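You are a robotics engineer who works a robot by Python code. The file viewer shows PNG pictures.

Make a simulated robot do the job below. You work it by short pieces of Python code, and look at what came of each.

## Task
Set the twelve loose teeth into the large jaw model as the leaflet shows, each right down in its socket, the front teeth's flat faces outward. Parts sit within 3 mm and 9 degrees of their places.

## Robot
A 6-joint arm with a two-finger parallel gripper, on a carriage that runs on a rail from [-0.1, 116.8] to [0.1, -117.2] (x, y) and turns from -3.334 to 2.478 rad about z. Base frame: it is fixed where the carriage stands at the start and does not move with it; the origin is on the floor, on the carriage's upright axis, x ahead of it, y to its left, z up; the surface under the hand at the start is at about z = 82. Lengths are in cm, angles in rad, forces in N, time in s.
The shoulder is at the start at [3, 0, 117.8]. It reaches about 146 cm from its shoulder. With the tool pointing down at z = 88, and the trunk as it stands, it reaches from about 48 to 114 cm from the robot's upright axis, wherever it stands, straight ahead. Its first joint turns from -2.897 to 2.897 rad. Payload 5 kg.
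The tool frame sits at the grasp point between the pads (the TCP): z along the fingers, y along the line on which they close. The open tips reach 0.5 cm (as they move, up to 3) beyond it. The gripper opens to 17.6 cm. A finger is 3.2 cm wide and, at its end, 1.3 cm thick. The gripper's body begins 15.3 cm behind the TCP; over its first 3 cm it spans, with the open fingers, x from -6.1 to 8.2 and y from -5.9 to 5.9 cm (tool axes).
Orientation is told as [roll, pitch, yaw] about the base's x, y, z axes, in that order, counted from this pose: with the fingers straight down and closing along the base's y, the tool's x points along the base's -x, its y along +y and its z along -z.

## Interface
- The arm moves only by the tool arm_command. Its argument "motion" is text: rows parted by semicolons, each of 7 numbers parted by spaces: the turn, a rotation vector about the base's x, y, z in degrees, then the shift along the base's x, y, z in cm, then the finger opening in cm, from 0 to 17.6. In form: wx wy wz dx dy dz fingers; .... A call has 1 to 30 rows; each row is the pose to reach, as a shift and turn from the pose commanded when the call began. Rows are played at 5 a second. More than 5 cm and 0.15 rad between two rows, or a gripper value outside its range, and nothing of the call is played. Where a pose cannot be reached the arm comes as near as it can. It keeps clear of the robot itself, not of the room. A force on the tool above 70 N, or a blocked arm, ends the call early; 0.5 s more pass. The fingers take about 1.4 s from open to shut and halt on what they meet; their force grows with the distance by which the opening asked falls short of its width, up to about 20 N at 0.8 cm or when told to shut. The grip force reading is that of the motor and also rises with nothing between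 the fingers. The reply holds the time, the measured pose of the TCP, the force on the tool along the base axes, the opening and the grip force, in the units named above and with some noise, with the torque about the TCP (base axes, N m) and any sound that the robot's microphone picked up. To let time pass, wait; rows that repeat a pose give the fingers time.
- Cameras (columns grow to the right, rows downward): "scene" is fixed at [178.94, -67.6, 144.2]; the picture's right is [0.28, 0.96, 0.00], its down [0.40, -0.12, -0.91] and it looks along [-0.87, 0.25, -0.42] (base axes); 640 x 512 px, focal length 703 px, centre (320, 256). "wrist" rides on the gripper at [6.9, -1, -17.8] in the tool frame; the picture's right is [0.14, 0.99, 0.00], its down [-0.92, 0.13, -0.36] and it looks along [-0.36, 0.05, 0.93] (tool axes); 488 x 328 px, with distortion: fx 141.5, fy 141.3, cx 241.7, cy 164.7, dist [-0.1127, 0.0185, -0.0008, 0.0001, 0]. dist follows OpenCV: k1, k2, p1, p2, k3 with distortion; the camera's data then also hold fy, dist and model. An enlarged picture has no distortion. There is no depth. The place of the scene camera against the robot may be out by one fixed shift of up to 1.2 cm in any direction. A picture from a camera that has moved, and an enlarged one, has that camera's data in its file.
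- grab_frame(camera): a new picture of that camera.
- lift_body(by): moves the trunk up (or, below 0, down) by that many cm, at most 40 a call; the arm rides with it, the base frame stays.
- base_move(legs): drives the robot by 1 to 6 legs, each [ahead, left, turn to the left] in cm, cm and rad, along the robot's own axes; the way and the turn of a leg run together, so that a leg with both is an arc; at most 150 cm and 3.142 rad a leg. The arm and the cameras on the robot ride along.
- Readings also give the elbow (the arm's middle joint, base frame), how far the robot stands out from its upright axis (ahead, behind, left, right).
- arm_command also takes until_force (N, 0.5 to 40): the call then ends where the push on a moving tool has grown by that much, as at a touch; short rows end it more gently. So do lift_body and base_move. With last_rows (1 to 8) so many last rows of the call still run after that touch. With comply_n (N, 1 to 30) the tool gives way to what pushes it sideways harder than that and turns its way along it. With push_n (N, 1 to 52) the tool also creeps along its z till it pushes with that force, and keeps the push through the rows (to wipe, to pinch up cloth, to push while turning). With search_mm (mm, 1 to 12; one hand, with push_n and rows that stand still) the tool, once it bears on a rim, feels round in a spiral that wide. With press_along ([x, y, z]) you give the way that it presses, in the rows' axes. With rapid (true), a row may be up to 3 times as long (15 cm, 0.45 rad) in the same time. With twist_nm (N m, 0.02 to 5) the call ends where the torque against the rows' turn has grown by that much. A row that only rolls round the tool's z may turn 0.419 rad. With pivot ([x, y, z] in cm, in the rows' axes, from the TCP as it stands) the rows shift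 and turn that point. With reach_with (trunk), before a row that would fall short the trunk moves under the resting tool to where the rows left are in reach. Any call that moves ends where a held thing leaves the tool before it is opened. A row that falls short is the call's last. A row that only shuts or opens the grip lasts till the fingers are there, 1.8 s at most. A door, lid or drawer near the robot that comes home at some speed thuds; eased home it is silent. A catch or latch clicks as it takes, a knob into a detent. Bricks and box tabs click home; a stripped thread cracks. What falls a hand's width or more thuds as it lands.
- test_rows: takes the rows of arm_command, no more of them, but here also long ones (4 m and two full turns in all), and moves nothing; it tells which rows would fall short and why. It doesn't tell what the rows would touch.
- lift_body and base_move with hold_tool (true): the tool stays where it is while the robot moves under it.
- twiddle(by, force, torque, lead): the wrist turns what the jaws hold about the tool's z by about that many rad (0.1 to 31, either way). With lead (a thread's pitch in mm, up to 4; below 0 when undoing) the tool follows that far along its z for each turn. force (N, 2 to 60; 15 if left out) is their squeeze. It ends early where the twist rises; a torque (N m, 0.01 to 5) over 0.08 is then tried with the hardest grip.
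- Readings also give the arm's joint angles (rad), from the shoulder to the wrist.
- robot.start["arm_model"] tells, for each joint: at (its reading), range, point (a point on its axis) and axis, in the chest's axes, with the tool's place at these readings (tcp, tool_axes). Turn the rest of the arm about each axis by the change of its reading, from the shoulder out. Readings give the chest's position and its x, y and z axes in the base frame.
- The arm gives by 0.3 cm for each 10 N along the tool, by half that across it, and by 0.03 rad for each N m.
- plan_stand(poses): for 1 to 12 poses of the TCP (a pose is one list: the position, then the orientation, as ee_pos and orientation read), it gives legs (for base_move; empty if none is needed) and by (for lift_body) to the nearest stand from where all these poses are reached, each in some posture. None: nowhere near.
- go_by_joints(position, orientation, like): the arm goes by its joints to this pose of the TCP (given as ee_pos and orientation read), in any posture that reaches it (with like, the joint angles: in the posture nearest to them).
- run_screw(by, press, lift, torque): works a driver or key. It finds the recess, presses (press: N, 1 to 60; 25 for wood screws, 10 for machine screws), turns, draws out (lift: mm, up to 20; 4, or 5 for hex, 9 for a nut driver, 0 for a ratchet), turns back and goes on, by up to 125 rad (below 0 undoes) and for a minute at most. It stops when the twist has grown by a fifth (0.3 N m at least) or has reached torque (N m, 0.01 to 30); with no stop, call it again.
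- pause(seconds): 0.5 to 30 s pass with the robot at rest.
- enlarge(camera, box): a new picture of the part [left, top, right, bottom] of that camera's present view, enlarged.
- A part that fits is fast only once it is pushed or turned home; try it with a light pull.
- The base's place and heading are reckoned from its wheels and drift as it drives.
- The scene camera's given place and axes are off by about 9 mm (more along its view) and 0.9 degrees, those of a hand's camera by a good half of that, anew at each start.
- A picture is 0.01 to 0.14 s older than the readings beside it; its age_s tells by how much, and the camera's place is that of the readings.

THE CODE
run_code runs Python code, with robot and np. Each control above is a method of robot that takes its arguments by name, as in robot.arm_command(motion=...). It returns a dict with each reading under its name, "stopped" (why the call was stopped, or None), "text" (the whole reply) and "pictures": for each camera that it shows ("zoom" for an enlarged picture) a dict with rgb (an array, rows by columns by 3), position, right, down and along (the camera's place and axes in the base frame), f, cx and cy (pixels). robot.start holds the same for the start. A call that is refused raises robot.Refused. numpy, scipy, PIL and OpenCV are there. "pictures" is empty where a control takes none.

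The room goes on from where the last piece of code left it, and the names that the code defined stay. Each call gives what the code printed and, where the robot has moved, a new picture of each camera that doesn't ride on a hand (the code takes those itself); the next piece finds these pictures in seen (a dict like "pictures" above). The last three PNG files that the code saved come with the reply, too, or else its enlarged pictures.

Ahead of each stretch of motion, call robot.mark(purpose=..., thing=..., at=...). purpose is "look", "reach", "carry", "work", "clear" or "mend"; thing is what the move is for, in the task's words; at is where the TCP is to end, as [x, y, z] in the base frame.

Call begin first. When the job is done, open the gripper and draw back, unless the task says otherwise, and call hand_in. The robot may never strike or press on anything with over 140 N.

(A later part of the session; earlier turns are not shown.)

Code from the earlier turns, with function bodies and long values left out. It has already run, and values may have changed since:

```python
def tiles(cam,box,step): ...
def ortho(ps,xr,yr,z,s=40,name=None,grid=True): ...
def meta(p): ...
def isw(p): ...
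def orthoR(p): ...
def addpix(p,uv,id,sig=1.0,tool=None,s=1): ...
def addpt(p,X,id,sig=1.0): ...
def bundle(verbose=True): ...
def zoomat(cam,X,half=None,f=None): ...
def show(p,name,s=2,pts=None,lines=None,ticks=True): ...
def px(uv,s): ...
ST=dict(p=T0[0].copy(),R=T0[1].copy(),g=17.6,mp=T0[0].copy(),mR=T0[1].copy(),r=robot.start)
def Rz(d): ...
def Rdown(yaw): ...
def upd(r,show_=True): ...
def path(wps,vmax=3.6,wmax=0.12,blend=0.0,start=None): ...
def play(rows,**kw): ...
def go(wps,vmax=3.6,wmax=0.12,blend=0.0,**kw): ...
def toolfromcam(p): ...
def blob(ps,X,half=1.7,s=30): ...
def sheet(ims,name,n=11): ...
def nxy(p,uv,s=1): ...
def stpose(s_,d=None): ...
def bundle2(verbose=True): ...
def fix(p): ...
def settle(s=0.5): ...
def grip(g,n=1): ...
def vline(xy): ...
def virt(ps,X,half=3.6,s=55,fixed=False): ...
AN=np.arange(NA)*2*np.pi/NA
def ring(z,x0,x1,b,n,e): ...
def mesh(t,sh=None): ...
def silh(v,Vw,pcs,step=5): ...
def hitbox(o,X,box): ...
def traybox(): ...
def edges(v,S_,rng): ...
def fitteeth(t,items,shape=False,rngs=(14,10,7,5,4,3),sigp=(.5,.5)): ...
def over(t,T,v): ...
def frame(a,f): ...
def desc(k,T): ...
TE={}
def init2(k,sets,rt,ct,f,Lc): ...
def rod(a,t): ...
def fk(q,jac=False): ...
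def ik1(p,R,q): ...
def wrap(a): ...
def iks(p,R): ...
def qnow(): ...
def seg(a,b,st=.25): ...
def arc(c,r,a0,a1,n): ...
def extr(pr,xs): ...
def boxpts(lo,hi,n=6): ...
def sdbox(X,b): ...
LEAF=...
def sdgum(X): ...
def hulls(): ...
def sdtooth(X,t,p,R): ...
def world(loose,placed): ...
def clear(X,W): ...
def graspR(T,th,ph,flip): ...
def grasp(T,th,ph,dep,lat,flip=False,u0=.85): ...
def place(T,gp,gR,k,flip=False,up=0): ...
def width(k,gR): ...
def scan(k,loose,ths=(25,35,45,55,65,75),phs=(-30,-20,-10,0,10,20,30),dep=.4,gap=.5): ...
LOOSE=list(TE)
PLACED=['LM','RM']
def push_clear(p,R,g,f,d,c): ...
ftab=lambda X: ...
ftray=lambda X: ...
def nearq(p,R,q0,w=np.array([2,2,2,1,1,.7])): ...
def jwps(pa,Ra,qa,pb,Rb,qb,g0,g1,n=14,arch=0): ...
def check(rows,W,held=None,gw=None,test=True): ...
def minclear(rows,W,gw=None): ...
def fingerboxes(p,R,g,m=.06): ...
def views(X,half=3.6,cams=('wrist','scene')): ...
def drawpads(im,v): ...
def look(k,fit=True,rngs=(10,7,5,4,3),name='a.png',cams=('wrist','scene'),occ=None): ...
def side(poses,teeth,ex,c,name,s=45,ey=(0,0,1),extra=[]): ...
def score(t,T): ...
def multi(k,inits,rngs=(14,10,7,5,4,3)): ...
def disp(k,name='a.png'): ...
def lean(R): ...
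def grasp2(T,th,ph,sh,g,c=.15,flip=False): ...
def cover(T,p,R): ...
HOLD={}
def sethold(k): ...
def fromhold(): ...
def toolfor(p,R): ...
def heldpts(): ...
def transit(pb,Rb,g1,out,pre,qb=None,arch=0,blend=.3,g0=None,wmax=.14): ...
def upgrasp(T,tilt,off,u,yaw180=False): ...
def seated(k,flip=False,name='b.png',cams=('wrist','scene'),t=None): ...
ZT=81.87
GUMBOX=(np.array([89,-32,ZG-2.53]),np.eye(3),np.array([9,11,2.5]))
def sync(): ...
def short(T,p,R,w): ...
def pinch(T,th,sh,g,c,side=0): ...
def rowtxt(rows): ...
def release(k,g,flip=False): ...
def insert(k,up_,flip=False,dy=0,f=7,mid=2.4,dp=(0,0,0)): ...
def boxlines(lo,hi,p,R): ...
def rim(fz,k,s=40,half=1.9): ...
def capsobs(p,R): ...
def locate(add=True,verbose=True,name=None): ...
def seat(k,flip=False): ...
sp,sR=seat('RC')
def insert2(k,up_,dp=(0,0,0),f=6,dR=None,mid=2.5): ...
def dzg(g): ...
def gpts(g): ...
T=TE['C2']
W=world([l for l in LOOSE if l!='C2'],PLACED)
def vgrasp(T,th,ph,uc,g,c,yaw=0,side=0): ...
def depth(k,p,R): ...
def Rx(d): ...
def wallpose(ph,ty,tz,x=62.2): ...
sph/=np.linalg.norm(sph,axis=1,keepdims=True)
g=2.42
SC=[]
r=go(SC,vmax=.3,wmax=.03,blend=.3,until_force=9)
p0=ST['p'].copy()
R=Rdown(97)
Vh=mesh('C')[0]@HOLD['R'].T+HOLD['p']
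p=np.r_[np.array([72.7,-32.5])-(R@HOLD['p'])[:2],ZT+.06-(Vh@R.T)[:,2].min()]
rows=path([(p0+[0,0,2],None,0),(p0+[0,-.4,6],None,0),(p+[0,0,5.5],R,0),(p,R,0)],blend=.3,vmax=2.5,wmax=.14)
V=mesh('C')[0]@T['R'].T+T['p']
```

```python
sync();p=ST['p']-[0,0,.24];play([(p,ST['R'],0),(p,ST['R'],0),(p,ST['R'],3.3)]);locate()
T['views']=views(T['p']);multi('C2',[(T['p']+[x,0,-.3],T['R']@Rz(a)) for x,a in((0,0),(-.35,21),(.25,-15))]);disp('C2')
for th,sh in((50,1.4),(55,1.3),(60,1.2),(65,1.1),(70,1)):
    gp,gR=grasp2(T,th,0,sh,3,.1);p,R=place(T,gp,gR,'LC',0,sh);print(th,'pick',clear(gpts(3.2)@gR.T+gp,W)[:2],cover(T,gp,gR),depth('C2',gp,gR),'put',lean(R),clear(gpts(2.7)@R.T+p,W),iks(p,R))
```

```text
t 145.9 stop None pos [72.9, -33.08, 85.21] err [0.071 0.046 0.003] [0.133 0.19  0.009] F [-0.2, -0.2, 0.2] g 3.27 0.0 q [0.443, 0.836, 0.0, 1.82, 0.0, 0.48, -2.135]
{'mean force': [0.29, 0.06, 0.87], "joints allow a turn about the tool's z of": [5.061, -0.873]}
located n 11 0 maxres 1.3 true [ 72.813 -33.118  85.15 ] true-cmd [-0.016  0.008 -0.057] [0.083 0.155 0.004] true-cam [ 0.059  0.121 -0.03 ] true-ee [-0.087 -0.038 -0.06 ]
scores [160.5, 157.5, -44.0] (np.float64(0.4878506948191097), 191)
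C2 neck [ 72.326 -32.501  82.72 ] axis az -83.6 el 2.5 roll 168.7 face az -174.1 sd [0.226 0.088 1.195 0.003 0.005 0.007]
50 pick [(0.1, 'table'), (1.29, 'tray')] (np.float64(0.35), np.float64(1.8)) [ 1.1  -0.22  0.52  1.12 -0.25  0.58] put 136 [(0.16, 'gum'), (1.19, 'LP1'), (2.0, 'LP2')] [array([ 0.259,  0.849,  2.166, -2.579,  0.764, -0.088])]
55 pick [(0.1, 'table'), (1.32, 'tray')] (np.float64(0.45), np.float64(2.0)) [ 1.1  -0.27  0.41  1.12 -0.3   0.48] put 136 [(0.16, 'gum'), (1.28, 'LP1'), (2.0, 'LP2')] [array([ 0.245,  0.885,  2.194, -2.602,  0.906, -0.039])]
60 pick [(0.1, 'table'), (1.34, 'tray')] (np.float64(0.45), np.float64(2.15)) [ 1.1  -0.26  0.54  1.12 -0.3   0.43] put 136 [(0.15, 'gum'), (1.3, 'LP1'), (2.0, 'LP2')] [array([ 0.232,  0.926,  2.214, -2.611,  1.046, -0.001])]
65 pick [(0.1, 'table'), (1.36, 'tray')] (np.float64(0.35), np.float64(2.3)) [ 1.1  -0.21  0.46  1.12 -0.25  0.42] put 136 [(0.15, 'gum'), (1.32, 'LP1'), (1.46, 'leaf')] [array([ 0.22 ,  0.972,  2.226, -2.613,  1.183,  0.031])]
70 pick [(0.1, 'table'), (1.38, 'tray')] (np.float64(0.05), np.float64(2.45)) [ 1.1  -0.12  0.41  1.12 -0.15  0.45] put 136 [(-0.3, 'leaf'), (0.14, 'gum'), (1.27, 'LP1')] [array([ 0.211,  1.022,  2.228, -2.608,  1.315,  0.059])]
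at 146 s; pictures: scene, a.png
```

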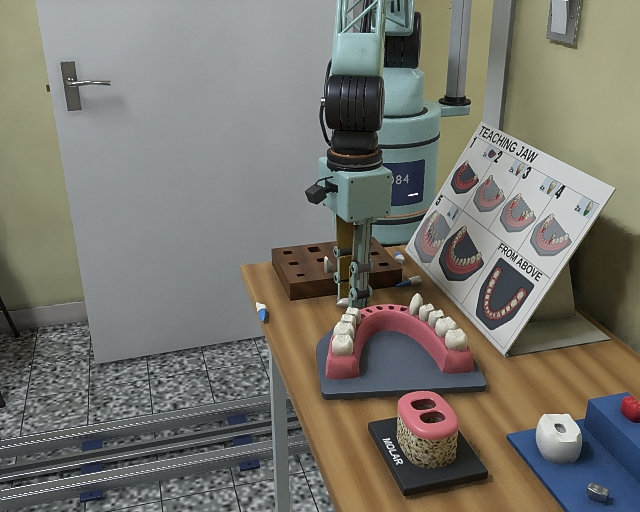

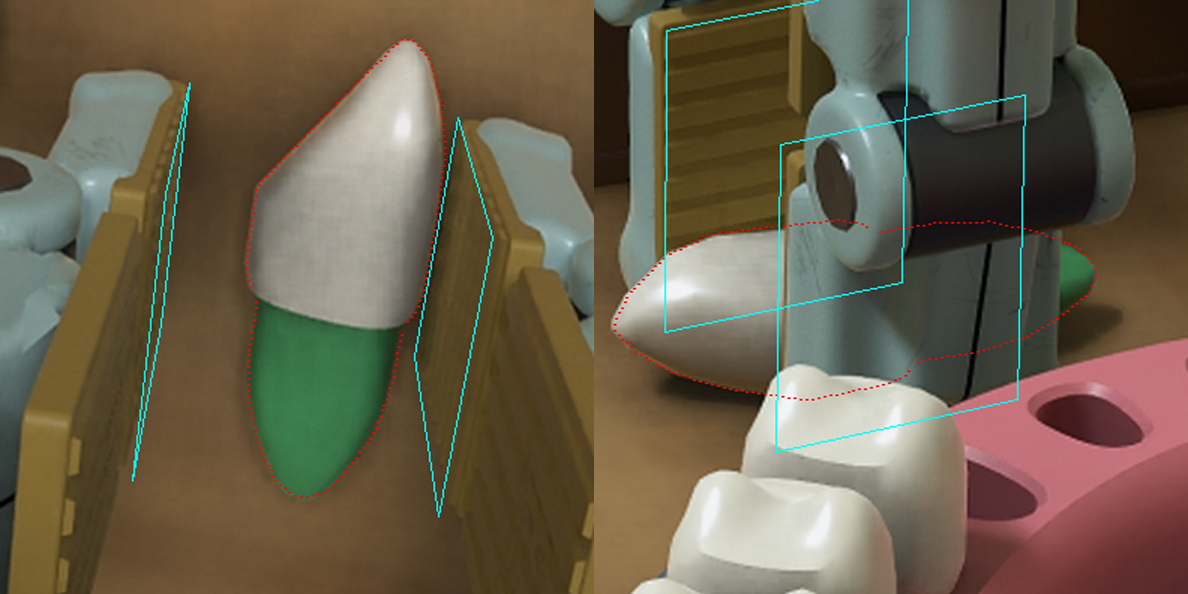

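```python
gp,gR=grasp2(T,61,0,1.3,3.0,.08);m1=grasp2(T,80,0,1.2,3.0,.35);m2=grasp2(T,68,0,1.25,3.0,.25);sync()
robot.mark(purpose='reach',thing='canine crown',at=list(gp))
r=go([m1+(3.3,),m2+(3.3,),(gp,gR,3.3)],vmax=.8,wmax=.09,blend=.3,until_force=6)
assert not r['stopped']
grip(0);locate();look('C2');sethold('C2');print(depth('C2',ST['tp'],ST['tR']))
LOOSE.remove('C2');W=world(LOOSE,PLACED);sp,sR=seat('LC');p,R=toolfor(sp+[0,0,3.7],sR);print(lean(R),iks(p,R))
rows=transit(p,R,0,[0,0,7],[0,0,1.5],arch=2.5,wmax=.11);check(rows,W,heldpts(),2.2)
```

```text
t 148.2 stop stopped in row 8: the force on the tool changed by as much as was asked; the commanded pose now lies on the row's line, as far along as the tool got pos [72.64, -33.91, 85.38] err [0.14  0.133 0.074] [-1.351 -0.416  0.203] F [0.5, 0.4, 1.2] g 3.27 0.1 q [0.593, 0.951, 0.0, 1.59, 0.414, 0.935, -2.585]
{"joints allow a turn about the tool's z of": [5.585, -0.349], 'stopped in row 8': "the force on the tool changed by as much as was asked; the commanded pose now lies on the row's line, as far along as the tool got"}
Traceback (most recent call last):
  File "code81", line 5, in <module>
    assert not r['stopped']
           ^^^^^^^^^^^^^^^^
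AssertionError
at 148 s; pictures: scene
```

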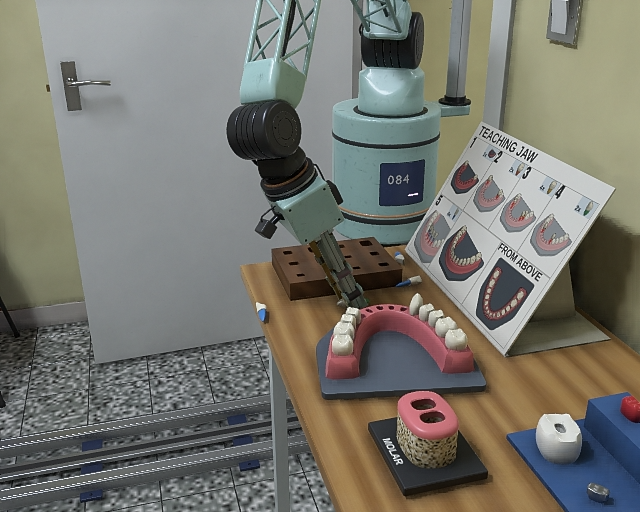

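```python
locate();look('C2');sethold('C2');print(depth('C2',ST['tp'],ST['tR']),clear(gpts(3.3)@ST['tR'].T+ST['tp'],W))
```

```text
located n 11 0 maxres 0.9 true [ 72.55  -33.935  85.304] true-cmd [-0.09  -0.025 -0.076] [-0.028  0.041 -0.007] true-cam [ 0.099 -0.044  0.019] true-ee [-0.09  -0.025 -0.076]
(np.float64(0.47826527002345576), 166)
C2 neck [ 72.328 -32.514  82.715] axis az -83.6 el 3.1 roll 171.7 face az -174.0 sd [0.111 0.098 0.885 0.003 0.005 0.005]
in hand: neck [-0.205  0.066  2.954] axis [ 0.882  0.004 -0.472] face [-0.073  0.989 -0.129] cover (np.float64(0.2), np.float64(2.0)) short 1.37
[ 1.17 -0.19  0.41  1.06 -0.12  0.58] [(0.07, 'table'), (1.34, 'tray'), (2.0, 'I1')]
at 148 s; pictures: a.png
```

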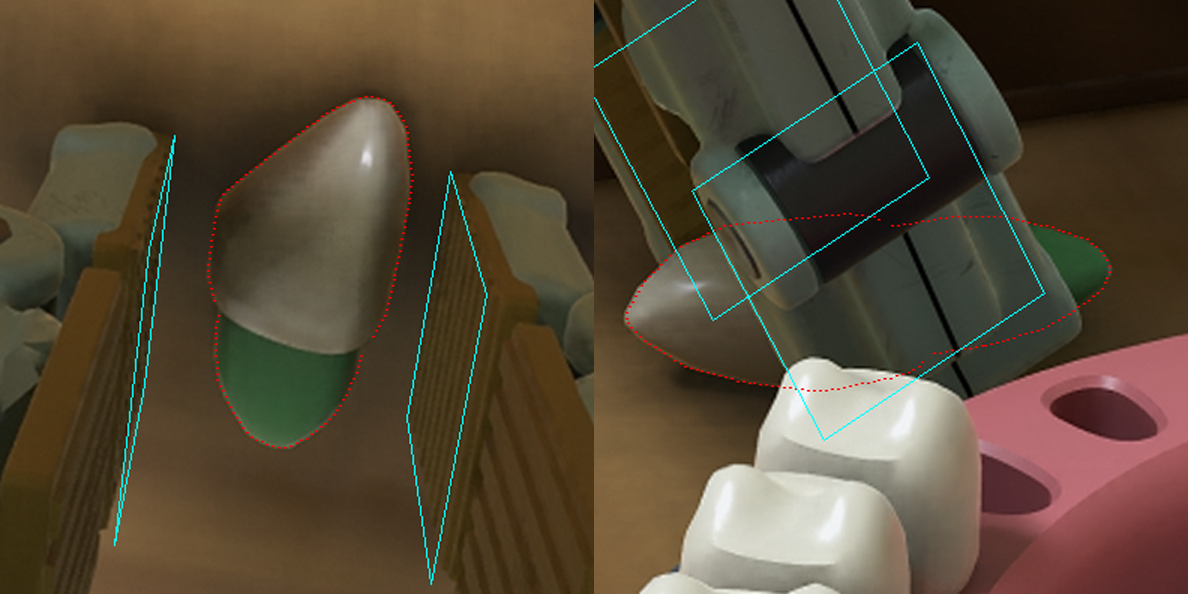

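```python
sync();grip(0);locate();look('C2');sethold('C2');print(depth('C2',ST['tp'],ST['tR']))
LOOSE.remove('C2');W=world(LOOSE,PLACED);sp,sR=seat('LC');p,R=toolfor(sp+[0,0,3.7],sR);print(lean(R),iks(p,R))
rows=transit(p,R,0,[0,0,7],[0,0,1.5],arch=2.5,wmax=.11);check(rows,W,heldpts(),2.2)
p,R=toolfor(sp+[0,0,1.3],sR);print(sdbox(gpts(2.2)@R.T+p,LEAF).min())
```

```text
t 149.0 stop None pos [72.55, -33.9, 85.21] err [-0.     0.035 -0.094] [ 0.028 -0.041  0.007] F [-0.7, -0.9, 0.9] g 2.26 19.7 q [0.593, 0.953, 0.0, 1.59, 0.414, 0.935, -2.585]
{'mean force': [-0.2, 0.14, 1.73], "joints allow a turn about the tool's z of": [5.585, -0.349]}
located n 11 0 maxres 0.7 true [ 72.528 -33.977  85.241] true-cmd [-0.022 -0.041 -0.063] [ 0.02   0.04  -0.025] true-cam [ 0.094  0.063 -0.017] true-ee [-0.022 -0.077  0.031]
(np.float64(0.4923219142818724), 170)
C2 neck [ 72.331 -32.497  82.74 ] axis az -83.1 el 3.1 roll 176.1 face az -173.3 sd [0.117 0.1   0.832 0.003 0.006 0.005]
in hand: neck [-0.291  0.033  2.898] axis [ 0.882 -0.005 -0.472] face [-0.029  0.997 -0.065] cover (np.float64(0.05), np.float64(2.1)) short 1.31
[ 1.12 -0.2   0.59  1.09 -0.12  0.71]
129 [array([ 0.175,  0.906,  2.177, -2.41 ,  1.035, -0.039])]
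28 rows; clearance [('leaf', (-0.3, 23)), ('h-gum', (0.82, 27)), ('h-LP1', (0.82, 27)), ('table', (1.31, 0)), ('I1', (2.0, 0)), ('LP1', (2.0, 26))] max dq 0.19 limit margin 0.39 end q [ 0.175  0.906  2.177 -2.41   1.035 -0.039]
every row is in reach
0.5452892658826995
at 149 s; pictures: scene, a.png
```

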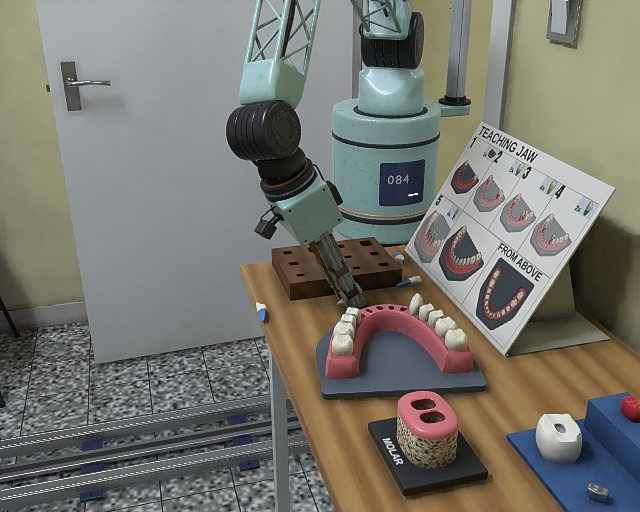

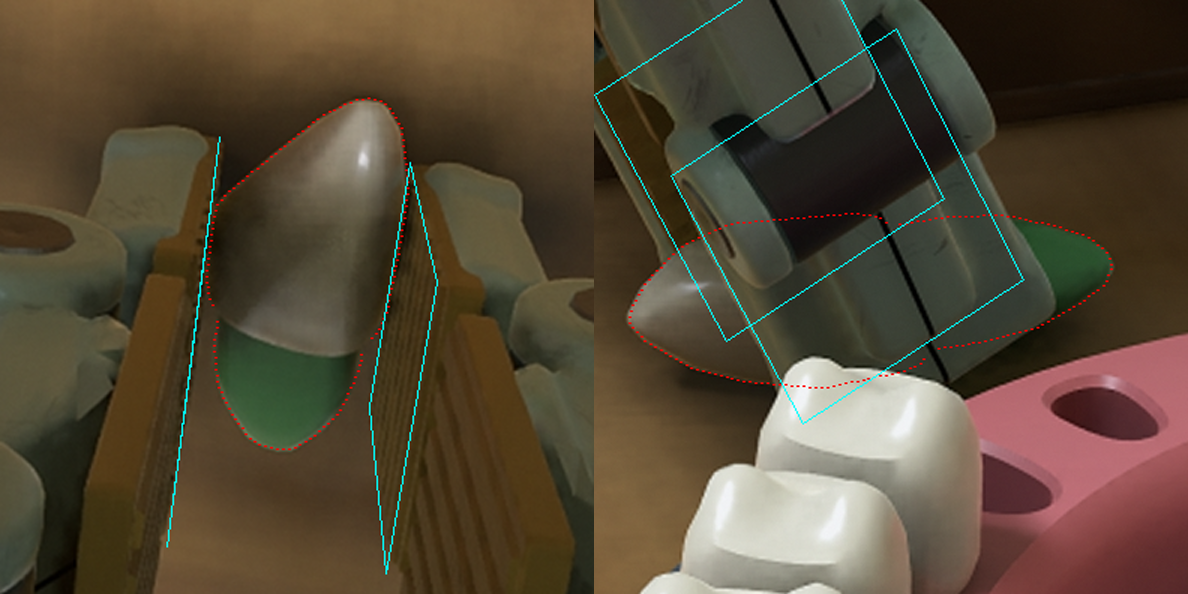

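```python
pe,Re,J,P=fk(qnow(),True);wc=ST['tp']-ST['tR'][:,2]*33.3;a5=J[3:,4]/30;a4=J[3:,3]/30;b=np.cross(a5,a4)
L=[wc+a5*s+5*(np.cos(np.r_[AN,0])[:,None]*a4+np.sin(np.r_[AN,0])[:,None]*b) for s in(-4,4)]
a=zoomat('scene',wc,14);show(a,'a.png',1.5,lines=L)
a=zoomat('scene',LEAF[0],22);show(a,'b.png',1.5,lines=boxlines(-LEAF[2],LEAF[2],LEAF[0],LEAF[1]))
```

```text
at 149 s; pictures: a.png, b.png
```

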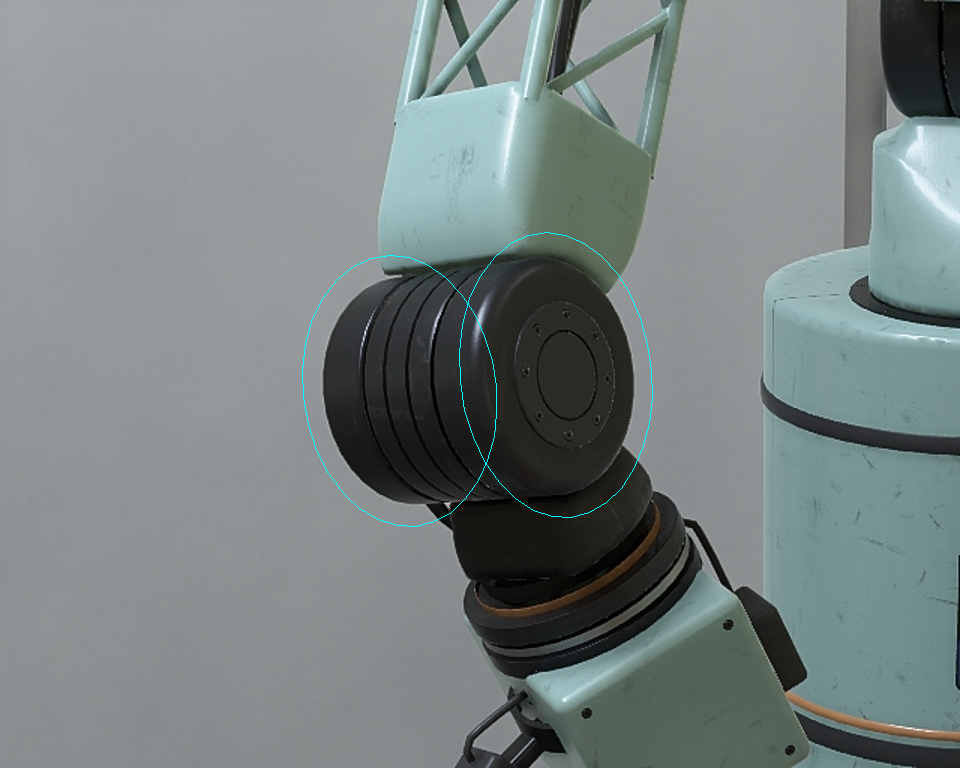

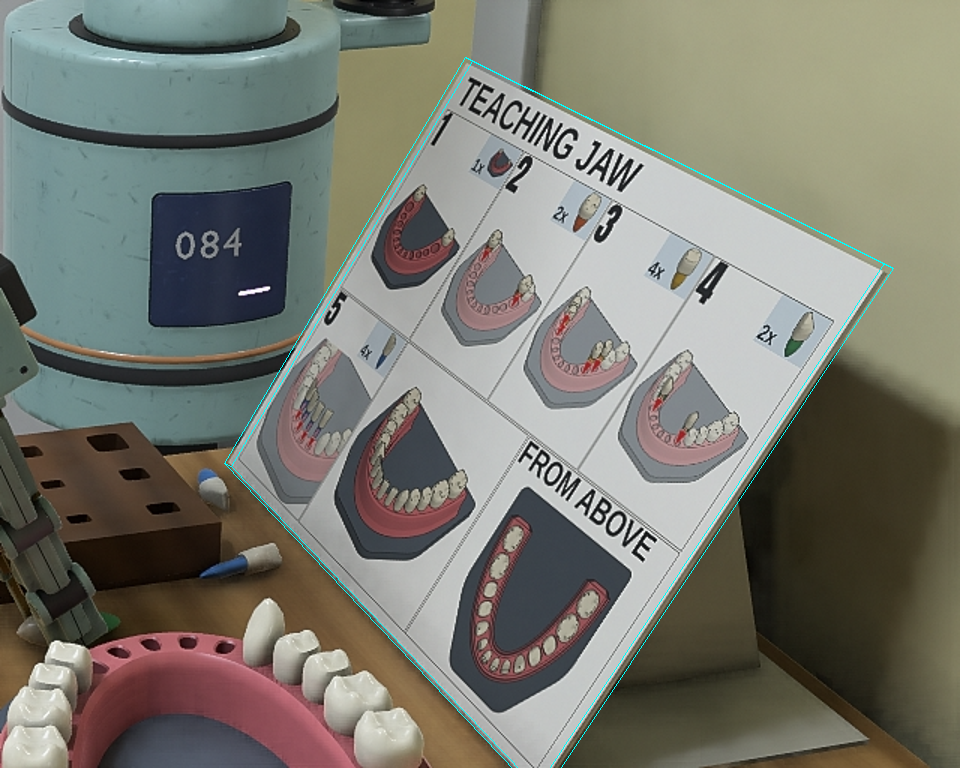

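```python
BODY=np.r_[boxpts([-4.2,-6.0,-24],[4.2,6.0,-15.2],9),boxpts([-6.2,-2,-20.5],[-4,2,-15.3],6),boxpts([4,-3,-21.5],[9,1,-16.5],5),sph*6+[0,0,-33.3],boxpts([-3.5,-3.5,-29],[3.5,3.5,-24],3)]
DIP=np.zeros(6)
def jwps(pa,Ra,qa,pb,Rb,qb,g0,g1,n=18,arch=0):
    out=[];ta=pa+Ra[:,2]*3;tb=pb+Rb[:,2]*3
    for s in np.linspace(0,1,n+1)[1:]:
        R=fk(qa+(qb-qa)*s+DIP*np.sin(np.pi*s))[1];out.append((ta+(tb-ta)*s+[0,0,arch*np.sin(np.pi*s)]-R[:,2]*3,R,g0+(g1-g0)*s))
    return out
DIP[4]=-.42
p,R=toolfor(sp+[0,0,3.7],Rz(1)@sR);rows=transit(p,R,0,[0,0,7],[0,0,1.5],arch=2.5,wmax=.11);check(rows,W,heldpts(),2.2);DIP[4]=0
lc=[round(float(sdbox(gpts(2.2)@R_.T+p_,LEAF).min()),1) for p_,R_,_ in rows];print(lc)
assert min(lc)>2.3
robot.mark(purpose='carry',thing='canine',at=list(toolfor(sp+[0,0,1.3],sR)[0]))
play(rows);settle();locate();fromhold();look('C2');sethold('C2');print(T['p']-sp)
for up_ in(1.1,1.3):
    p,R=toolfor(sp+[0,0,up_],sR);print(up_,clear(gpts(2.2)@R.T+p,W))
```

```text
23 rows; clearance [('h-gum', (0.82, 22)), ('h-LP1', (0.82, 22)), ('table', (1.3, 0)), ('I1', (2.0, 0)), ('LP1', (2.0, 20)), ('h-LP2', (2.02, 21))] max dq 0.22 limit margin 0.38 end q [ 0.182  0.905  2.185 -2.437  1.04  -0.032]
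every row is in reach
[16.0, 16.5, 17.6, 17.9, 18.0, 18.2, 18.4, 18.6, 18.8, 19.1, 18.0, 16.5, 15.1, 13.3, 10.5, 8.0, 5.9, 4.2, 3.3, 3.1, 3.4, 3.4, 3.0]
t 154.1 stop None pos [81.77, -33.38, 91.84] err [ 0.048 -0.024 -0.085] [-0.143 -0.359  0.075] F [-0.2, 0.2, 0.5] g 2.23 20.1 q [0.18, 0.908, 0.0, 2.189, -2.438, 1.049, -0.024]
{"joints allow a turn about the tool's z of": [2.967, -2.967]}
t 154.6 stop None pos [81.79, -33.4, 91.81] err [ 0.068 -0.044 -0.115] [-0.052 -0.109 -0.235] F [0.5, -0.6, -0.6] g 2.23 19.7 q [0.18, 0.908, 0.0, 2.189, -2.436, 1.047, -0.026]
{'mean force': [-0.03, -0.29, -0.07]}
located n 4 4 maxres 2.8 true [ 81.585 -33.251  91.815] true-cmd [-0.137  0.105 -0.109] [-0.071 -0.257 -0.177] true-cam [-0.029  0.129 -0.14 ] true-ee [-0.205  0.149  0.005]
(np.float64(0.5036321667663024), 217)
C2 neck [ 83.136 -35.122  90.221] axis az 59.5 el 89.5 roll 63.5 face az -147.0 sd [0.124 0.089 0.751 0.005 0.003 0.005]
in hand: neck [-0.269  0.025  2.894] axis [ 0.882 -0.015 -0.471] face [-0.044  0.992 -0.114] cover (np.float64(0.05), np.float64(2.1)) short 1.35
[-0.126  0.099  3.621]
1.1 [(-0.09, 'gum'), (1.11, 'LP1'), (2.0, 'LP2')]
1.3 [(0.11, 'gum'), (1.21, 'LP1'), (2.0, 'LP2')]
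at 155 s; pictures: scene, a.png
```

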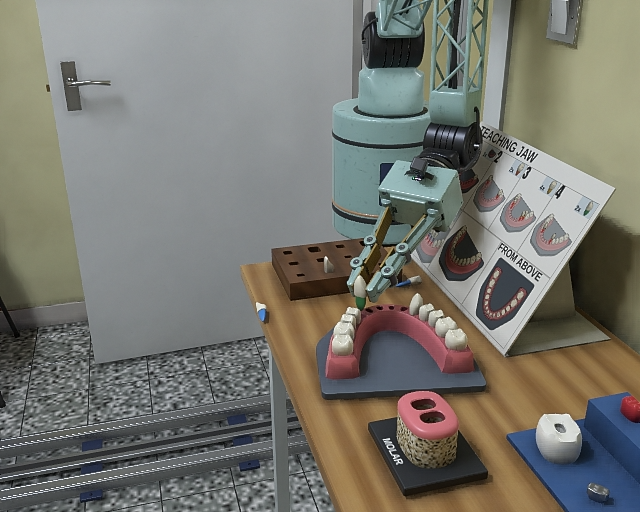

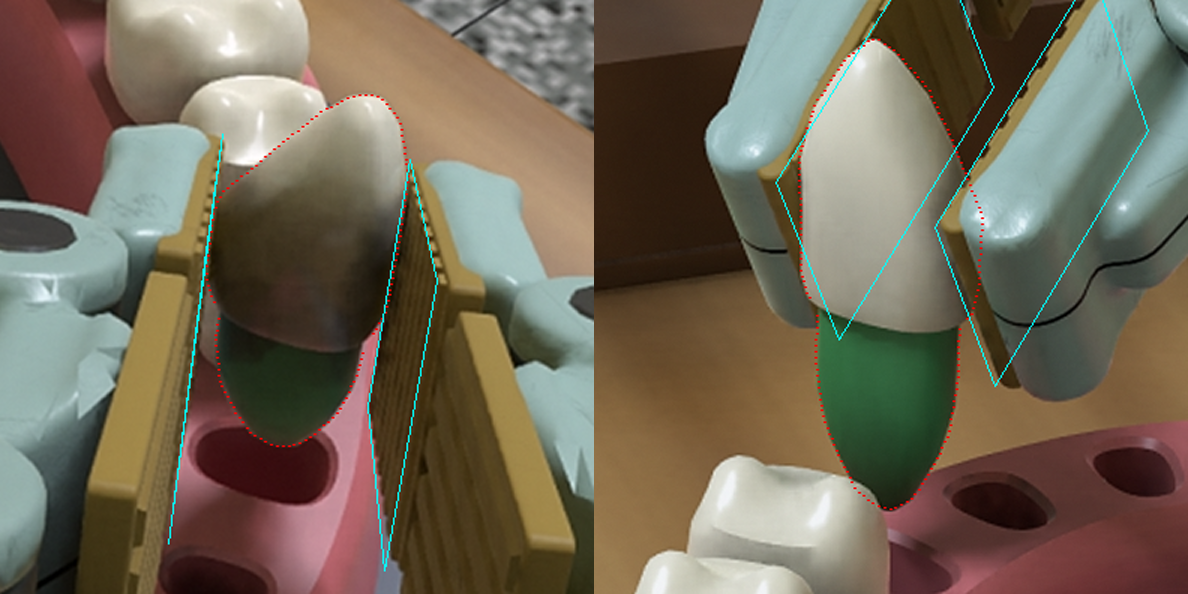

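```python
r=insert2('LC',1.27,(-.04,.03,0),5,dR=Rz(1.7));look('C2',occ=[GUMBOX],rngs=(5,4,3));print(T['p']-sp)
if np.linalg.norm((T['p']-sp)[:2])<.16 and T['p'][2]-sp[2]<1.5: release('LC',2.9)
```

```text
t 156.3 stop None pos [81.8, -33.51, 89.49] err [ 0.184 -0.143  0.026] [-0.064  0.151 -0.083] F [0.0, 1.1, -0.5] g 2.23 19.8 q [0.194, 0.946, 0.0, 2.187, -2.492, 1.077, 0.0]
{"joints allow a turn about the tool's z of": [2.967, -2.967]}
located n 3 4 maxres 2.0 true [ 81.658 -33.416  89.495] true-cmd [ 0.042 -0.049  0.031] [-0.065  0.04  -0.034] true-cam [ 0.003  0.161 -0.004] true-ee [-0.142  0.094  0.005]
neck - seat [ 0.    -0.022  1.302]
(np.float64(0.49502477792908145), 145)
C2 neck [ 83.272 -35.247  87.896] axis az 119.4 el 89.3 roll 7.6 face az -143.0 sd [0.339 0.185 0.967 0.009 0.007 0.005]
[ 0.011 -0.027  1.296]
t 156.9 stop None pos [81.78, -33.55, 89.49] err [ 0.164 -0.183  0.026] [-0.029  0.111  0.018] F [0.5, 0.0, -0.5] g 2.95 0.1 q [0.194, 0.944, 0.0, 2.189, -2.494, 1.075, 0.0]
{'mean force': [0.24, 0.34, 0.04], "joints allow a turn about the tool's z of": [2.967, -2.967]}
located n 3 4 maxres 0.6 true [ 81.64  -33.455  89.475] true-cmd [ 0.024 -0.088  0.01 ] [-0.024  0.079 -0.037] true-cam [ 0.006  0.158 -0.024] true-ee [-0.14   0.095 -0.015]
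LC offset [ 0.048 -0.009  0.015] turn [-0.141 -1.366  1.902] sd [0.461 0.208 0.896 0.01  0.01  0.005] (np.float64(0.08029236551097094), 125)
at 157 s; pictures: scene, a.png, b.png
```

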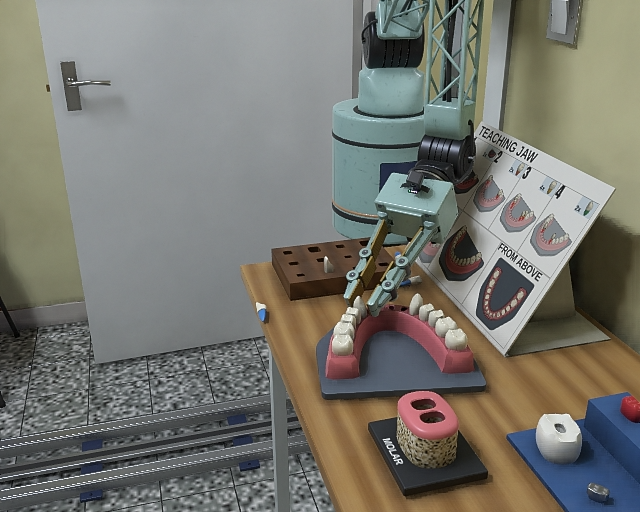

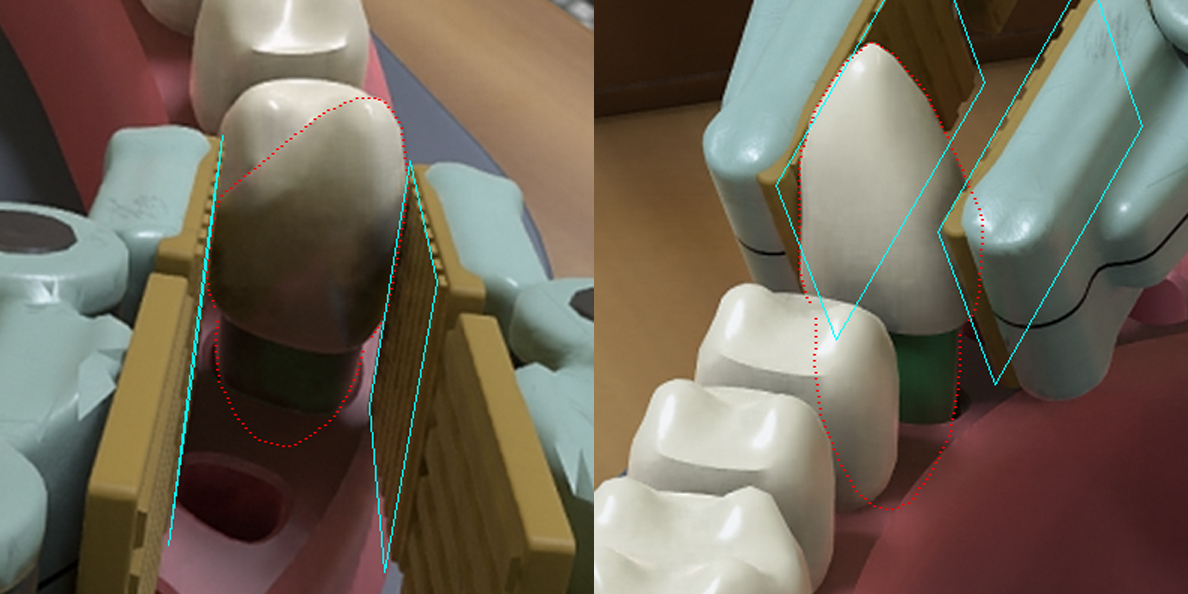

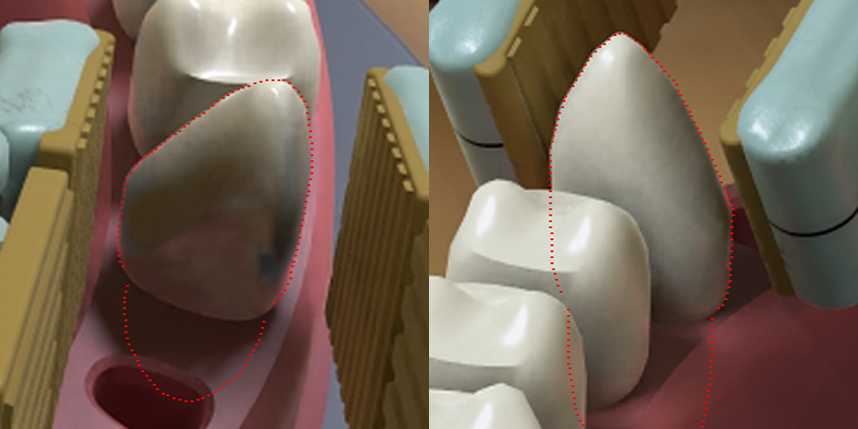

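```python
TE['I4']['p'][2]=82.54;TE['I4']['R']=frame([np.cos(np.radians(-11.6)),np.sin(np.radians(-11.6)),np.tan(np.radians(2.2))],TE['I4']['R'][:,0])
for k in('I2','I3','I4'):
    T=TE[k];desc(k,T);W=world([l for l in LOOSE if l!=k],PLACED)
    for th,sh in((55,1.5),(62,1.4),(68,1.3),(74,1.2),(80,1.2)):
        gp,gR=grasp2(T,th,0,sh,2.1,.08);print(' ',th,'pick',clear(gpts(2.1)@gR.T+gp,W)[:2],depth(k,gp,gR))
        for j,pre in(('RI2',[]),('RI1',['RI2']),('LI1',['RI2','RI1'])):
            p,R=place(T,gp,gR,j,0,sh);print('      ',j,lean(R),clear(gpts(2.1)@R.T+p,world(['I1'],PLACED+pre)),iks(p,R)[:1])
```

```text
I2 neck [ 70.857 -48.968  82.722] axis az 171.5 el 4.0 roll -40.2 face az -101.8 sd [0.101 0.106 0.452 0.004 0.002 0.005]
  55 pick [(0.08, 'table'), (1.71, 'tray')] [0.79 0.1  0.88 0.96 0.82 1.04]
       RI2 269 [(0.12, 'gum'), (0.36, 'RC'), (1.38, 'LC')] [array([0.626, 1.176, 1.173, 0.743, 1.499, 0.628])]
       RI1 288 [(0.12, 'gum'), (0.17, 'LC'), (0.41, 'RI2')] [array([0.579, 1.301, 0.849, 0.558, 1.791, 0.571])]
       LI1 310 [(-0.33, 'LC'), (0.12, 'gum'), (0.41, 'RI1')] []
  62 pick [(0.08, 'table'), (1.87, 'tray')] [0.79 0.14 0.83 0.96 0.69 0.94]
       RI2 269 [(0.12, 'gum'), (0.37, 'RC'), (0.85, 'LC')] [array([0.643, 1.237, 1.11 , 0.802, 1.609, 0.62 ])]
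       RI1 288 [(-0.18, 'LC'), (0.12, 'gum'), (0.45, 'RI2')] [array([0.592, 1.383, 0.729, 0.625, 1.93 , 0.604])]
       LI1 310 [(-0.53, 'LC'), (0.12, 'gum'), (0.42, 'RI1')] []
  68 pick [(0.08, 'table'), (2.05, 'tray')] [0.79 0.24 0.85 0.96 0.63 0.89]
       RI2 269 [(0.12, 'gum'), (0.24, 'RC'), (0.42, 'LC')] [array([0.655, 1.29 , 1.056, 0.854, 1.701, 0.62 ])]
       RI1 288 [(-0.46, 'LC'), (0.13, 'gum'), (0.28, 'RI2')] []
       LI1 310 [(-0.63, 'LC'), (0.04, 'LP1'), (0.12, 'gum')] []
  74 pick [(0.08, 'table'), (2.25, 'tray')] [0.79 0.38 0.91 0.96 0.62 0.89]
       RI2 269 [(0.07, 'RC'), (0.12, 'gum'), (0.16, 'LC')] [array([0.663, 1.345, 1.002, 0.91 , 1.79 , 0.626])]
       RI1 288 [(-0.65, 'LC'), (0.12, 'gum'), (0.14, 'RI2')] []
       LI1 310 [(-0.66, 'LC'), (-0.45, 'LP1'), (0.12, 'RI1')] []
  80 pick [(0.08, 'table'), (2.53, 'tray')] [0.79 0.58 1.01 0.96 0.66 0.94]
       RI2 269 [(-0.4, 'LP1'), (-0.4, 'LP2'), (-0.15, 'RC')] [array([0.669, 1.401, 0.948, 0.969, 1.876, 0.639])]
       RI1 288 [(-0.73, 'LC'), (-0.38, 'LP2'), (-0.15, 'LM')] []
       LI1 310 [(-0.74, 'LP1'), (-0.71, 'LC'), (-0.65, 'LP2')] []
I3 neck [ 67.442 -20.151  82.72 ] axis az 99.9 el 4.0 roll -41.3 face az -173.7 sd [0.067 0.156 0.472 0.005 0.009 0.005]
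  55 pick [(-0.51, 'tray'), (-0.28, 'leaf')] [0.79 0.11 0.89 0.96 0.92 1.03]
       RI2 270 [(0.12, 'gum'), (0.33, 'RC'), (1.32, 'LC')] [array([0.622, 1.183, 1.155, 0.732, 1.515, 0.628])]
       RI1 289 [(0.12, 'gum'), (0.18, 'LC'), (0.39, 'RI2')] [array([0.575, 1.309, 0.83 , 0.548, 1.808, 0.566])]
       LI1 311 [(-0.4, 'LC'), (0.12, 'gum'), (0.39, 'RI1')] []
  62 pick [(-0.39, 'tray'), (-0.3, 'leaf')] [0.79 0.16 0.85 0.96 0.81 0.92]
       RI2 270 [(0.12, 'gum'), (0.34, 'RC'), (0.77, 'LC')] [array([0.64 , 1.244, 1.09 , 0.791, 1.626, 0.621])]
       RI1 289 [(-0.17, 'LC'), (0.12, 'gum'), (0.42, 'RI2')] [array([0.587, 1.393, 0.704, 0.617, 1.95 , 0.603])]
       LI1 311 [(-0.5, 'LC'), (0.12, 'gum'), (0.39, 'RI1')] []
  68 pick [(-0.27, 'leaf'), (-0.27, 'tray')] [0.79 0.25 0.86 0.96 0.76 0.87]
       RI2 270 [(0.12, 'gum'), (0.2, 'RC'), (0.3, 'LC')] [array([0.651, 1.298, 1.034, 0.844, 1.718, 0.623])]
       RI1 289 [(-0.45, 'LC'), (0.13, 'gum'), (0.25, 'RI2')] []
       LI1 311 [(-0.69, 'LC'), (0.04, 'LP1'), (0.12, 'gum')] []
  74 pick [(-0.16, 'tray'), (0.08, 'table')] [0.79 0.4  0.92 0.96 0.75 0.87]
       RI2 270 [(0.03, 'LC'), (0.04, 'RC'), (0.12, 'gum')] [array([0.659, 1.354, 0.978, 0.9  , 1.808, 0.631])]
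       RI1 289 [(-0.75, 'LC'), (0.11, 'RI2'), (0.12, 'gum')] []
       LI1 311 [(-0.73, 'LC'), (-0.47, 'LP1'), (0.08, 'RI1')] []
  80 pick [(-0.16, 'tray'), (0.08, 'table')] [0.79 0.59 1.03 0.96 0.8  0.92]
       RI2 270 [(-0.46, 'LP1'), (-0.45, 'LP2'), (-0.19, 'RC')] [array([0.665, 1.41 , 0.923, 0.961, 1.895, 0.646])]
       RI1 289 [(-0.83, 'LC'), (-0.43, 'LP2'), (-0.12, 'LM')] []
       LI1 311 [(-0.69, 'LC'), (-0.68, 'LP1'), (-0.66, 'LP2')] []
I4 neck [ 56.242 -17.753  82.54 ] axis az -11.6 el 2.2 roll 8.8 face az 78.7 sd [0.635 0.067 0.642 0.005 0.004 0.023]
  55 pick [(-0.41, 'tray'), (0.08, 'table')] [ 0.85 -0.33  0.52  0.87 -0.29  0.53]
       RI2 220 [(0.14, 'gum'), (0.85, 'LC'), (0.97, 'RC')] [array([0.687, 0.946, 1.881, 1.534, 0.935, 0.387])]
       RI1 239 [(-0.45, 'LC'), (0.13, 'gum'), (0.81, 'RI2')] [array([0.713, 1.021, 1.619, 1.117, 1.118, 0.555])]
       LI1 261 [(-0.43, 'LC'), (-0.02, 'LP1'), (0.14, 'gum')] [array([0.687, 1.148, 1.249, 0.792, 1.431, 0.629])]
  62 pick [(-0.36, 'tray'), (0.08, 'table')] [ 0.85 -0.33  0.44  0.87 -0.29  0.55]
       RI2 220 [(0.14, 'gum'), (0.71, 'LC'), (1.02, 'RC')] [array([0.715, 0.997, 1.877, 1.587, 1.058, 0.304])]
       RI1 239 [(-0.63, 'LC'), (0.14, 'gum'), (0.85, 'RI2')] [array([0.737, 1.072, 1.596, 1.174, 1.223, 0.497])]
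       LI1 261 [(-0.53, 'LC'), (-0.37, 'LP1'), (0.14, 'gum')] [array([0.706, 1.206, 1.195, 0.85 , 1.538, 0.612])]
  68 pick [(-0.2, 'tray'), (0.08, 'table')] [ 0.85 -0.27  0.42  0.87 -0.22  0.48]
       RI2 220 [(0.14, 'gum'), (0.71, 'LC'), (1.07, 'RC')] [array([0.734, 1.045, 1.867, 1.618, 1.165, 0.248])]
       RI1 239 [(-0.74, 'LC'), (0.14, 'gum'), (0.9, 'RI2')] [array([0.754, 1.119, 1.572, 1.217, 1.314, 0.457])]
       LI1 261 [(-0.65, 'LP1'), (-0.63, 'LC'), (0.14, 'gum')] [array([0.718, 1.257, 1.147, 0.901, 1.628, 0.604])]
  74 pick [(-0.08, 'tray'), (0.08, 'table')] [ 0.85 -0.15  0.46  0.87 -0.1   0.48]
       RI2 220 [(0.14, 'gum'), (0.74, 'LC'), (0.96, 'I1')] [array([0.749, 1.096, 1.85 , 1.642, 1.272, 0.203])]
       RI1 239 [(-0.82, 'LC'), (0.14, 'gum'), (0.87, 'RI2')] [array([0.766, 1.168, 1.545, 1.256, 1.407, 0.424])]
       LI1 261 [(-0.93, 'LP1'), (-0.71, 'LC'), (0.14, 'gum')] [array([0.727, 1.31 , 1.1  , 0.953, 1.716, 0.602])]
  80 pick [(-0.02, 'tray'), (0.08, 'table')] [0.85 0.03 0.55 0.87 0.08 0.57]
       RI2 220 [(-0.09, 'I1'), (0.06, 'tray'), (0.13, 'gum')] [array([0.758, 1.15 , 1.826, 1.66 , 1.379, 0.167])]
       RI1 239 [(-0.75, 'LC'), (0.13, 'gum'), (0.87, 'RI2')] [array([0.774, 1.219, 1.515, 1.293, 1.5  , 0.398])]
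       LI1 261 [(-0.98, 'LP1'), (-0.83, 'LC'), (0.13, 'gum')] [array([0.733, 1.363, 1.053, 1.008, 1.802, 0.606])]
at 157 s; pictures: none, as the robot has not moved
```

```python
k='I2';T=TE[k];W=world([l for l in LOOSE if l!=k],PLACED)
for th,sh in((25,.8),(30,1.0),(35,1.1),(35,1.4),(40,1.3),(45,1.4),(50,1.5)):
    gp,gR=grasp2(T,th,0,sh,2.1,.1);print(' ',th,sh,'pick',clear(gpts(2.6)@gR.T+gp,W)[:2],depth(k,gp,gR),cover(T,gp,gR),iks(gp,gR))
    for j,pre in(('RI1',['RI2']),('LI1',['RI2','RI1'])):
        p,R=place(T,gp,gR,j,0,sh);print('      ',j,lean(R),clear(gpts(2.1)@R.T+p,world(['I1'],PLACED+pre)),iks(p,R)[:1])
k='I4';T=TE[k];W=world([l for l in LOOSE if l!=k],PLACED)
for th,sh in((70,1.35),(75,1.3)):
  for ph in(0,3,6):
    for yw in(0,5):
        U=dict(p=T['p']+(T['R'][:,2]-Rz(yw)@T['R'][:,2])*.7,R=Rz(yw)@T['R']);gp,gR=grasp2(U,th,ph,sh,2.1,.08);X=gpts(2.1)@gR.T+gp
        print(th,ph,yw,clear(X,W),sdtooth(X,'I',T['p'],T['R']).min().round(2),depth(k,gp,gR))
```

```text
25 0.8 pick [(0.09, 'table'), (0.91, 'tray')] [ 0.79 -0.1   0.89  0.98  1.24  2.18] (np.float64(0.4), np.float64(2.35)) [array([ 0.88 ,  1.017,  2.223, -0.7  , -1.139, -0.072])]
       RI1 288 [(-0.16, 'RI2'), (0.12, 'gum'), (1.01, 'RC')] [array([0.488, 1.012, 1.295, 0.325, 1.177, 0.595])]
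       LI1 310 [(-0.18, 'RI1'), (-0.08, 'LC'), (0.12, 'gum')] [array([0.454, 1.071, 1.148, 0.176, 1.33 , 0.336])]
  30 1.0 pick [(0.09, 'table'), (1.16, 'tray')] [ 0.79 -0.06  0.91  0.98  1.22  1.86] (np.float64(0.35), np.float64(2.05)) [array([ 0.861,  0.972,  2.21 , -0.696, -1.009, -0.032])]
       RI1 288 [(-0.02, 'RI2'), (0.12, 'gum'), (1.06, 'RC')] [array([0.508, 1.053, 1.226, 0.365, 1.28 , 0.573])]
       LI1 310 [(-0.12, 'LC'), (-0.04, 'RI1'), (0.12, 'gum')] [array([0.465, 1.125, 1.047, 0.198, 1.46 , 0.331])]
  35 1.1 pick [(0.09, 'table'), (1.18, 'tray')] [ 0.79 -0.08  0.87  0.96  1.04  1.2 ] (np.float64(0.4), np.float64(2.0)) [array([ 0.841,  0.932,  2.191, -0.702, -0.877,  0.015])]
       RI1 288 [(0.09, 'RI2'), (0.12, 'gum'), (1.14, 'RC')] [array([0.526, 1.097, 1.155, 0.403, 1.384, 0.559])]
       LI1 310 [(-0.15, 'LC'), (0.08, 'RI1'), (0.12, 'gum')] [array([0.475, 1.184, 0.939, 0.221, 1.592, 0.332])]
  35 1.4 pick [(0.09, 'table'), (1.22, 'tray')] [0.79 0.15 1.1  0.94 1.44 1.44] (np.float64(0.1), np.float64(1.65)) [array([ 0.838,  0.932,  2.186, -0.702, -0.873,  0.019])]
       RI1 288 [(0.11, 'RI2'), (0.12, 'gum'), (1.16, 'RC')] [array([0.526, 1.097, 1.155, 0.402, 1.384, 0.559])]
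       LI1 310 [(-0.16, 'LC'), (0.1, 'RI1'), (0.12, 'gum')] [array([0.475, 1.185, 0.938, 0.221, 1.593, 0.332])]
  40 1.3 pick [(0.09, 'table'), (1.21, 'tray')] [ 0.79 -0.    0.91  0.96  1.13  1.21] (np.float64(0.3), np.float64(1.8)) [array([ 0.818,  0.898,  2.163, -0.723, -0.742,  0.074])]
       RI1 288 [(0.12, 'gum'), (0.18, 'RI2'), (1.02, 'LC')] [array([0.542, 1.144, 1.082, 0.439, 1.487, 0.552])]
       LI1 310 [(-0.18, 'LC'), (0.12, 'gum'), (0.17, 'RI1')] [array([0.483, 1.249, 0.821, 0.246, 1.728, 0.339])]
  45 1.4 pick [(0.09, 'table'), (1.26, 'tray')] [0.79 0.02 0.89 0.96 1.06 1.15] (np.float64(0.25), np.float64(1.8)) [array([ 0.796,  0.87 ,  2.129, -0.767, -0.608,  0.15 ])]
       RI1 288 [(0.12, 'gum'), (0.26, 'RI2'), (0.79, 'LC')] [array([0.556, 1.194, 1.007, 0.476, 1.589, 0.551])]
       LI1 310 [(-0.21, 'LC'), (0.12, 'gum'), (0.26, 'RI1')] [array([0.491, 1.323, 0.687, 0.275, 1.87 , 0.355])]
  50 1.5 pick [(0.09, 'table'), (1.38, 'tray')] [0.79 0.07 0.9  0.96 1.01 1.11] (np.float64(0.2), np.float64(1.75)) [array([ 0.773,  0.849,  2.089,  2.293,  0.477, -2.881]), array([ 0.773,  0.849,  2.089, -0.848, -0.477,  0.261])]
       RI1 288 [(0.12, 'gum'), (0.35, 'RI2'), (0.47, 'LC')] [array([0.569, 1.246, 0.929, 0.515, 1.691, 0.558])]
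       LI1 310 [(-0.25, 'LC'), (0.12, 'gum'), (0.34, 'RI1')] []
70 0 0 [(-0.16, 'tray'), (0.08, 'table'), (0.54, 'leaf')] 0.19 [ 0.85 -0.21  0.46  0.87 -0.16  0.49]
70 0 5 [(-0.16, 'tray'), (0.08, 'table'), (0.48, 'leaf')] 0.16 [ 0.88  0.1   0.43  0.9  -0.14  0.16]
70 3 0 [(0.08, 'table'), (0.11, 'tray'), (0.46, 'leaf')] 0.18 [ 0.85 -0.23  0.33  0.87 -0.35  0.45]
70 3 5 [(0.08, 'table'), (0.11, 'tray'), (0.41, 'leaf')] 0.16 [ 0.88  0.08  0.31  0.9  -0.33  0.12]
70 6 0 [(0.08, 'table'), (0.34, 'tray'), (0.36, 'leaf')] 0.18 [ 0.84 -0.36  0.21  0.89 -0.4   0.25]
70 6 5 [(0.08, 'table'), (0.35, 'leaf'), (0.39, 'tray')] 0.17 [ 0.88 -0.05  0.31  0.91 -0.37 -0.07]
75 0 0 [(-0.06, 'tray'), (0.08, 'table'), (0.43, 'leaf')] 0.19 [ 0.85 -0.1   0.5   0.87 -0.05  0.51]
75 0 5 [(-0.06, 'tray'), (0.08, 'table'), (0.46, 'leaf')] 0.16 [ 0.88  0.13  0.48  0.9  -0.03  0.28]
75 3 0 [(0.08, 'table'), (0.16, 'tray'), (0.37, 'leaf')] 0.18 [ 0.85 -0.12  0.37  0.87 -0.25  0.47]
75 3 5 [(0.08, 'table'), (0.2, 'tray'), (0.4, 'leaf')] 0.16 [ 0.88  0.11  0.35  0.9  -0.23  0.24]
75 6 0 [(0.08, 'table'), (0.29, 'leaf'), (0.36, 'tray')] 0.18 [ 0.84 -0.25  0.24  0.89 -0.29  0.26]
75 6 5 [(0.08, 'table'), (0.31, 'leaf'), (0.42, 'tray')] 0.16 [ 0.88 -0.02  0.35  0.91 -0.27  0.04]
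at 157 s; pictures: none, as the robot has not moved
```

```python
k='I4';T=TE[k];W=world([l for l in LOOSE if l!=k],PLACED)
for fl in(False,True):
  for th,sh in((66,1.45),(70,1.4),(75,1.3)):
    for ph in(2,4):
        gp,gR=grasp2(T,th,ph,sh,2.05,.07,fl);X=gpts(2.05)@gR.T+gp;p,R=place(T,gp,gR,'RI2',0,sh)
        print(fl,th,ph,clear(X,W)[:2],depth(k,gp,gR),wrap(ik1(gp,gR,[.3,.7,2,0,.5,0 if fl else 3])),'| put',clear(gpts(2.05)@R.T+p,W),ik1(p,R,[.7,1,1.9,1.6,1.1,-2.9 if fl else .2])[3:])
```

```text
False 66 2 [(-0.08, 'tray'), (0.07, 'table')] [ 0.85 -0.22  0.4   0.87 -0.22  0.52] [ 0.282  0.811  2.003 -0.095  0.707 -3.13 ] | put [(0.14, 'gum'), (0.88, 'LC'), (1.06, 'RC')] [1.655 1.122 0.241]
False 66 4 [(0.07, 'table'), (0.09, 'tray')] [ 0.85 -0.3   0.32  0.87 -0.39  0.5 ] [ 0.266  0.811  2.005 -0.134  0.708 -3.07 ] | put [(0.13, 'gum'), (1.02, 'LC'), (1.07, 'RC')] [1.703 1.117 0.216]
False 70 2 [(0.01, 'tray'), (0.07, 'table')] [ 0.85 -0.16  0.4   0.87 -0.16  0.49] [ 0.284  0.786  2.056 -0.101  0.61  -3.125] | put [(0.14, 'gum'), (0.89, 'LC'), (1.06, 'RC')] [1.672 1.195 0.207]
False 70 4 [(0.07, 'table'), (0.18, 'tray')] [ 0.85 -0.24  0.32  0.87 -0.34  0.46] [ 0.267  0.785  2.058 -0.149  0.611 -3.057] | put [(0.14, 'gum'), (1.04, 'LC'), (1.07, 'RC')] [1.718 1.191 0.182]
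False 75 2 [(0.07, 'table'), (0.1, 'tray')] [ 0.85 -0.06  0.42  0.87 -0.07  0.49] [ 0.288  0.758  2.122 -0.113  0.484 -3.116] | put [(0.14, 'gum'), (0.91, 'I1'), (0.92, 'LC')] [1.688 1.286 0.172]
False 75 4 [(0.07, 'table'), (0.25, 'tray')] [ 0.85 -0.15  0.34  0.87 -0.25  0.47] [ 0.269  0.757  2.124 -0.176  0.486 -3.032] | put [(0.14, 'gum'), (0.92, 'I1'), (1.03, 'RC')] [1.732 1.283 0.146]
True 66 2 [(-0.08, 'tray'), (0.07, 'table')] [ 0.87 -0.22  0.52  0.85 -0.22  0.4 ] [ 0.282  0.811  2.003 -0.095  0.707  0.012] | put [(0.14, 'gum'), (0.88, 'LC'), (1.06, 'RC')] [ 1.655  1.122 -2.901]
True 66 4 [(0.07, 'table'), (0.09, 'tray')] [ 0.87 -0.39  0.5   0.85 -0.3   0.32] [ 0.266  0.811  2.005 -0.134  0.708  0.072] | put [(0.13, 'gum'), (1.02, 'LC'), (1.07, 'RC')] [ 1.703  1.117 -2.926]
True 70 2 [(0.01, 'tray'), (0.07, 'table')] [ 0.87 -0.16  0.49  0.85 -0.16  0.4 ] [ 0.284  0.786  2.056 -0.101  0.61   0.017] | put [(0.14, 'gum'), (0.89, 'LC'), (0.94, 'tray')] [ 1.672  1.195 -2.934]
True 70 4 [(0.07, 'table'), (0.18, 'tray')] [ 0.87 -0.34  0.46  0.85 -0.24  0.32] [ 0.267  0.785  2.058 -0.149  0.611  0.085] | put [(0.14, 'gum'), (0.94, 'tray'), (1.04, 'LC')] [ 1.718  1.191 -2.959]
True 75 2 [(0.07, 'table'), (0.1, 'tray')] [ 0.87 -0.07  0.49  0.85 -0.06  0.42] [ 0.288  0.758  2.122 -0.113  0.484  0.026] | put [(-0.78, 'tray'), (0.14, 'gum'), (0.91, 'I1')] [ 1.688  1.286 -2.97 ]
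True 75 4 [(0.07, 'table'), (0.25, 'tray')] [ 0.87 -0.25  0.47  0.85 -0.15  0.34] [ 0.269  0.757  2.124 -0.176  0.486  0.109] | put [(-0.87, 'tray'), (0.14, 'gum'), (0.92, 'I1')] [ 1.732  1.283 -2.995]
at 157 s; pictures: none, as the robot has not moved
```

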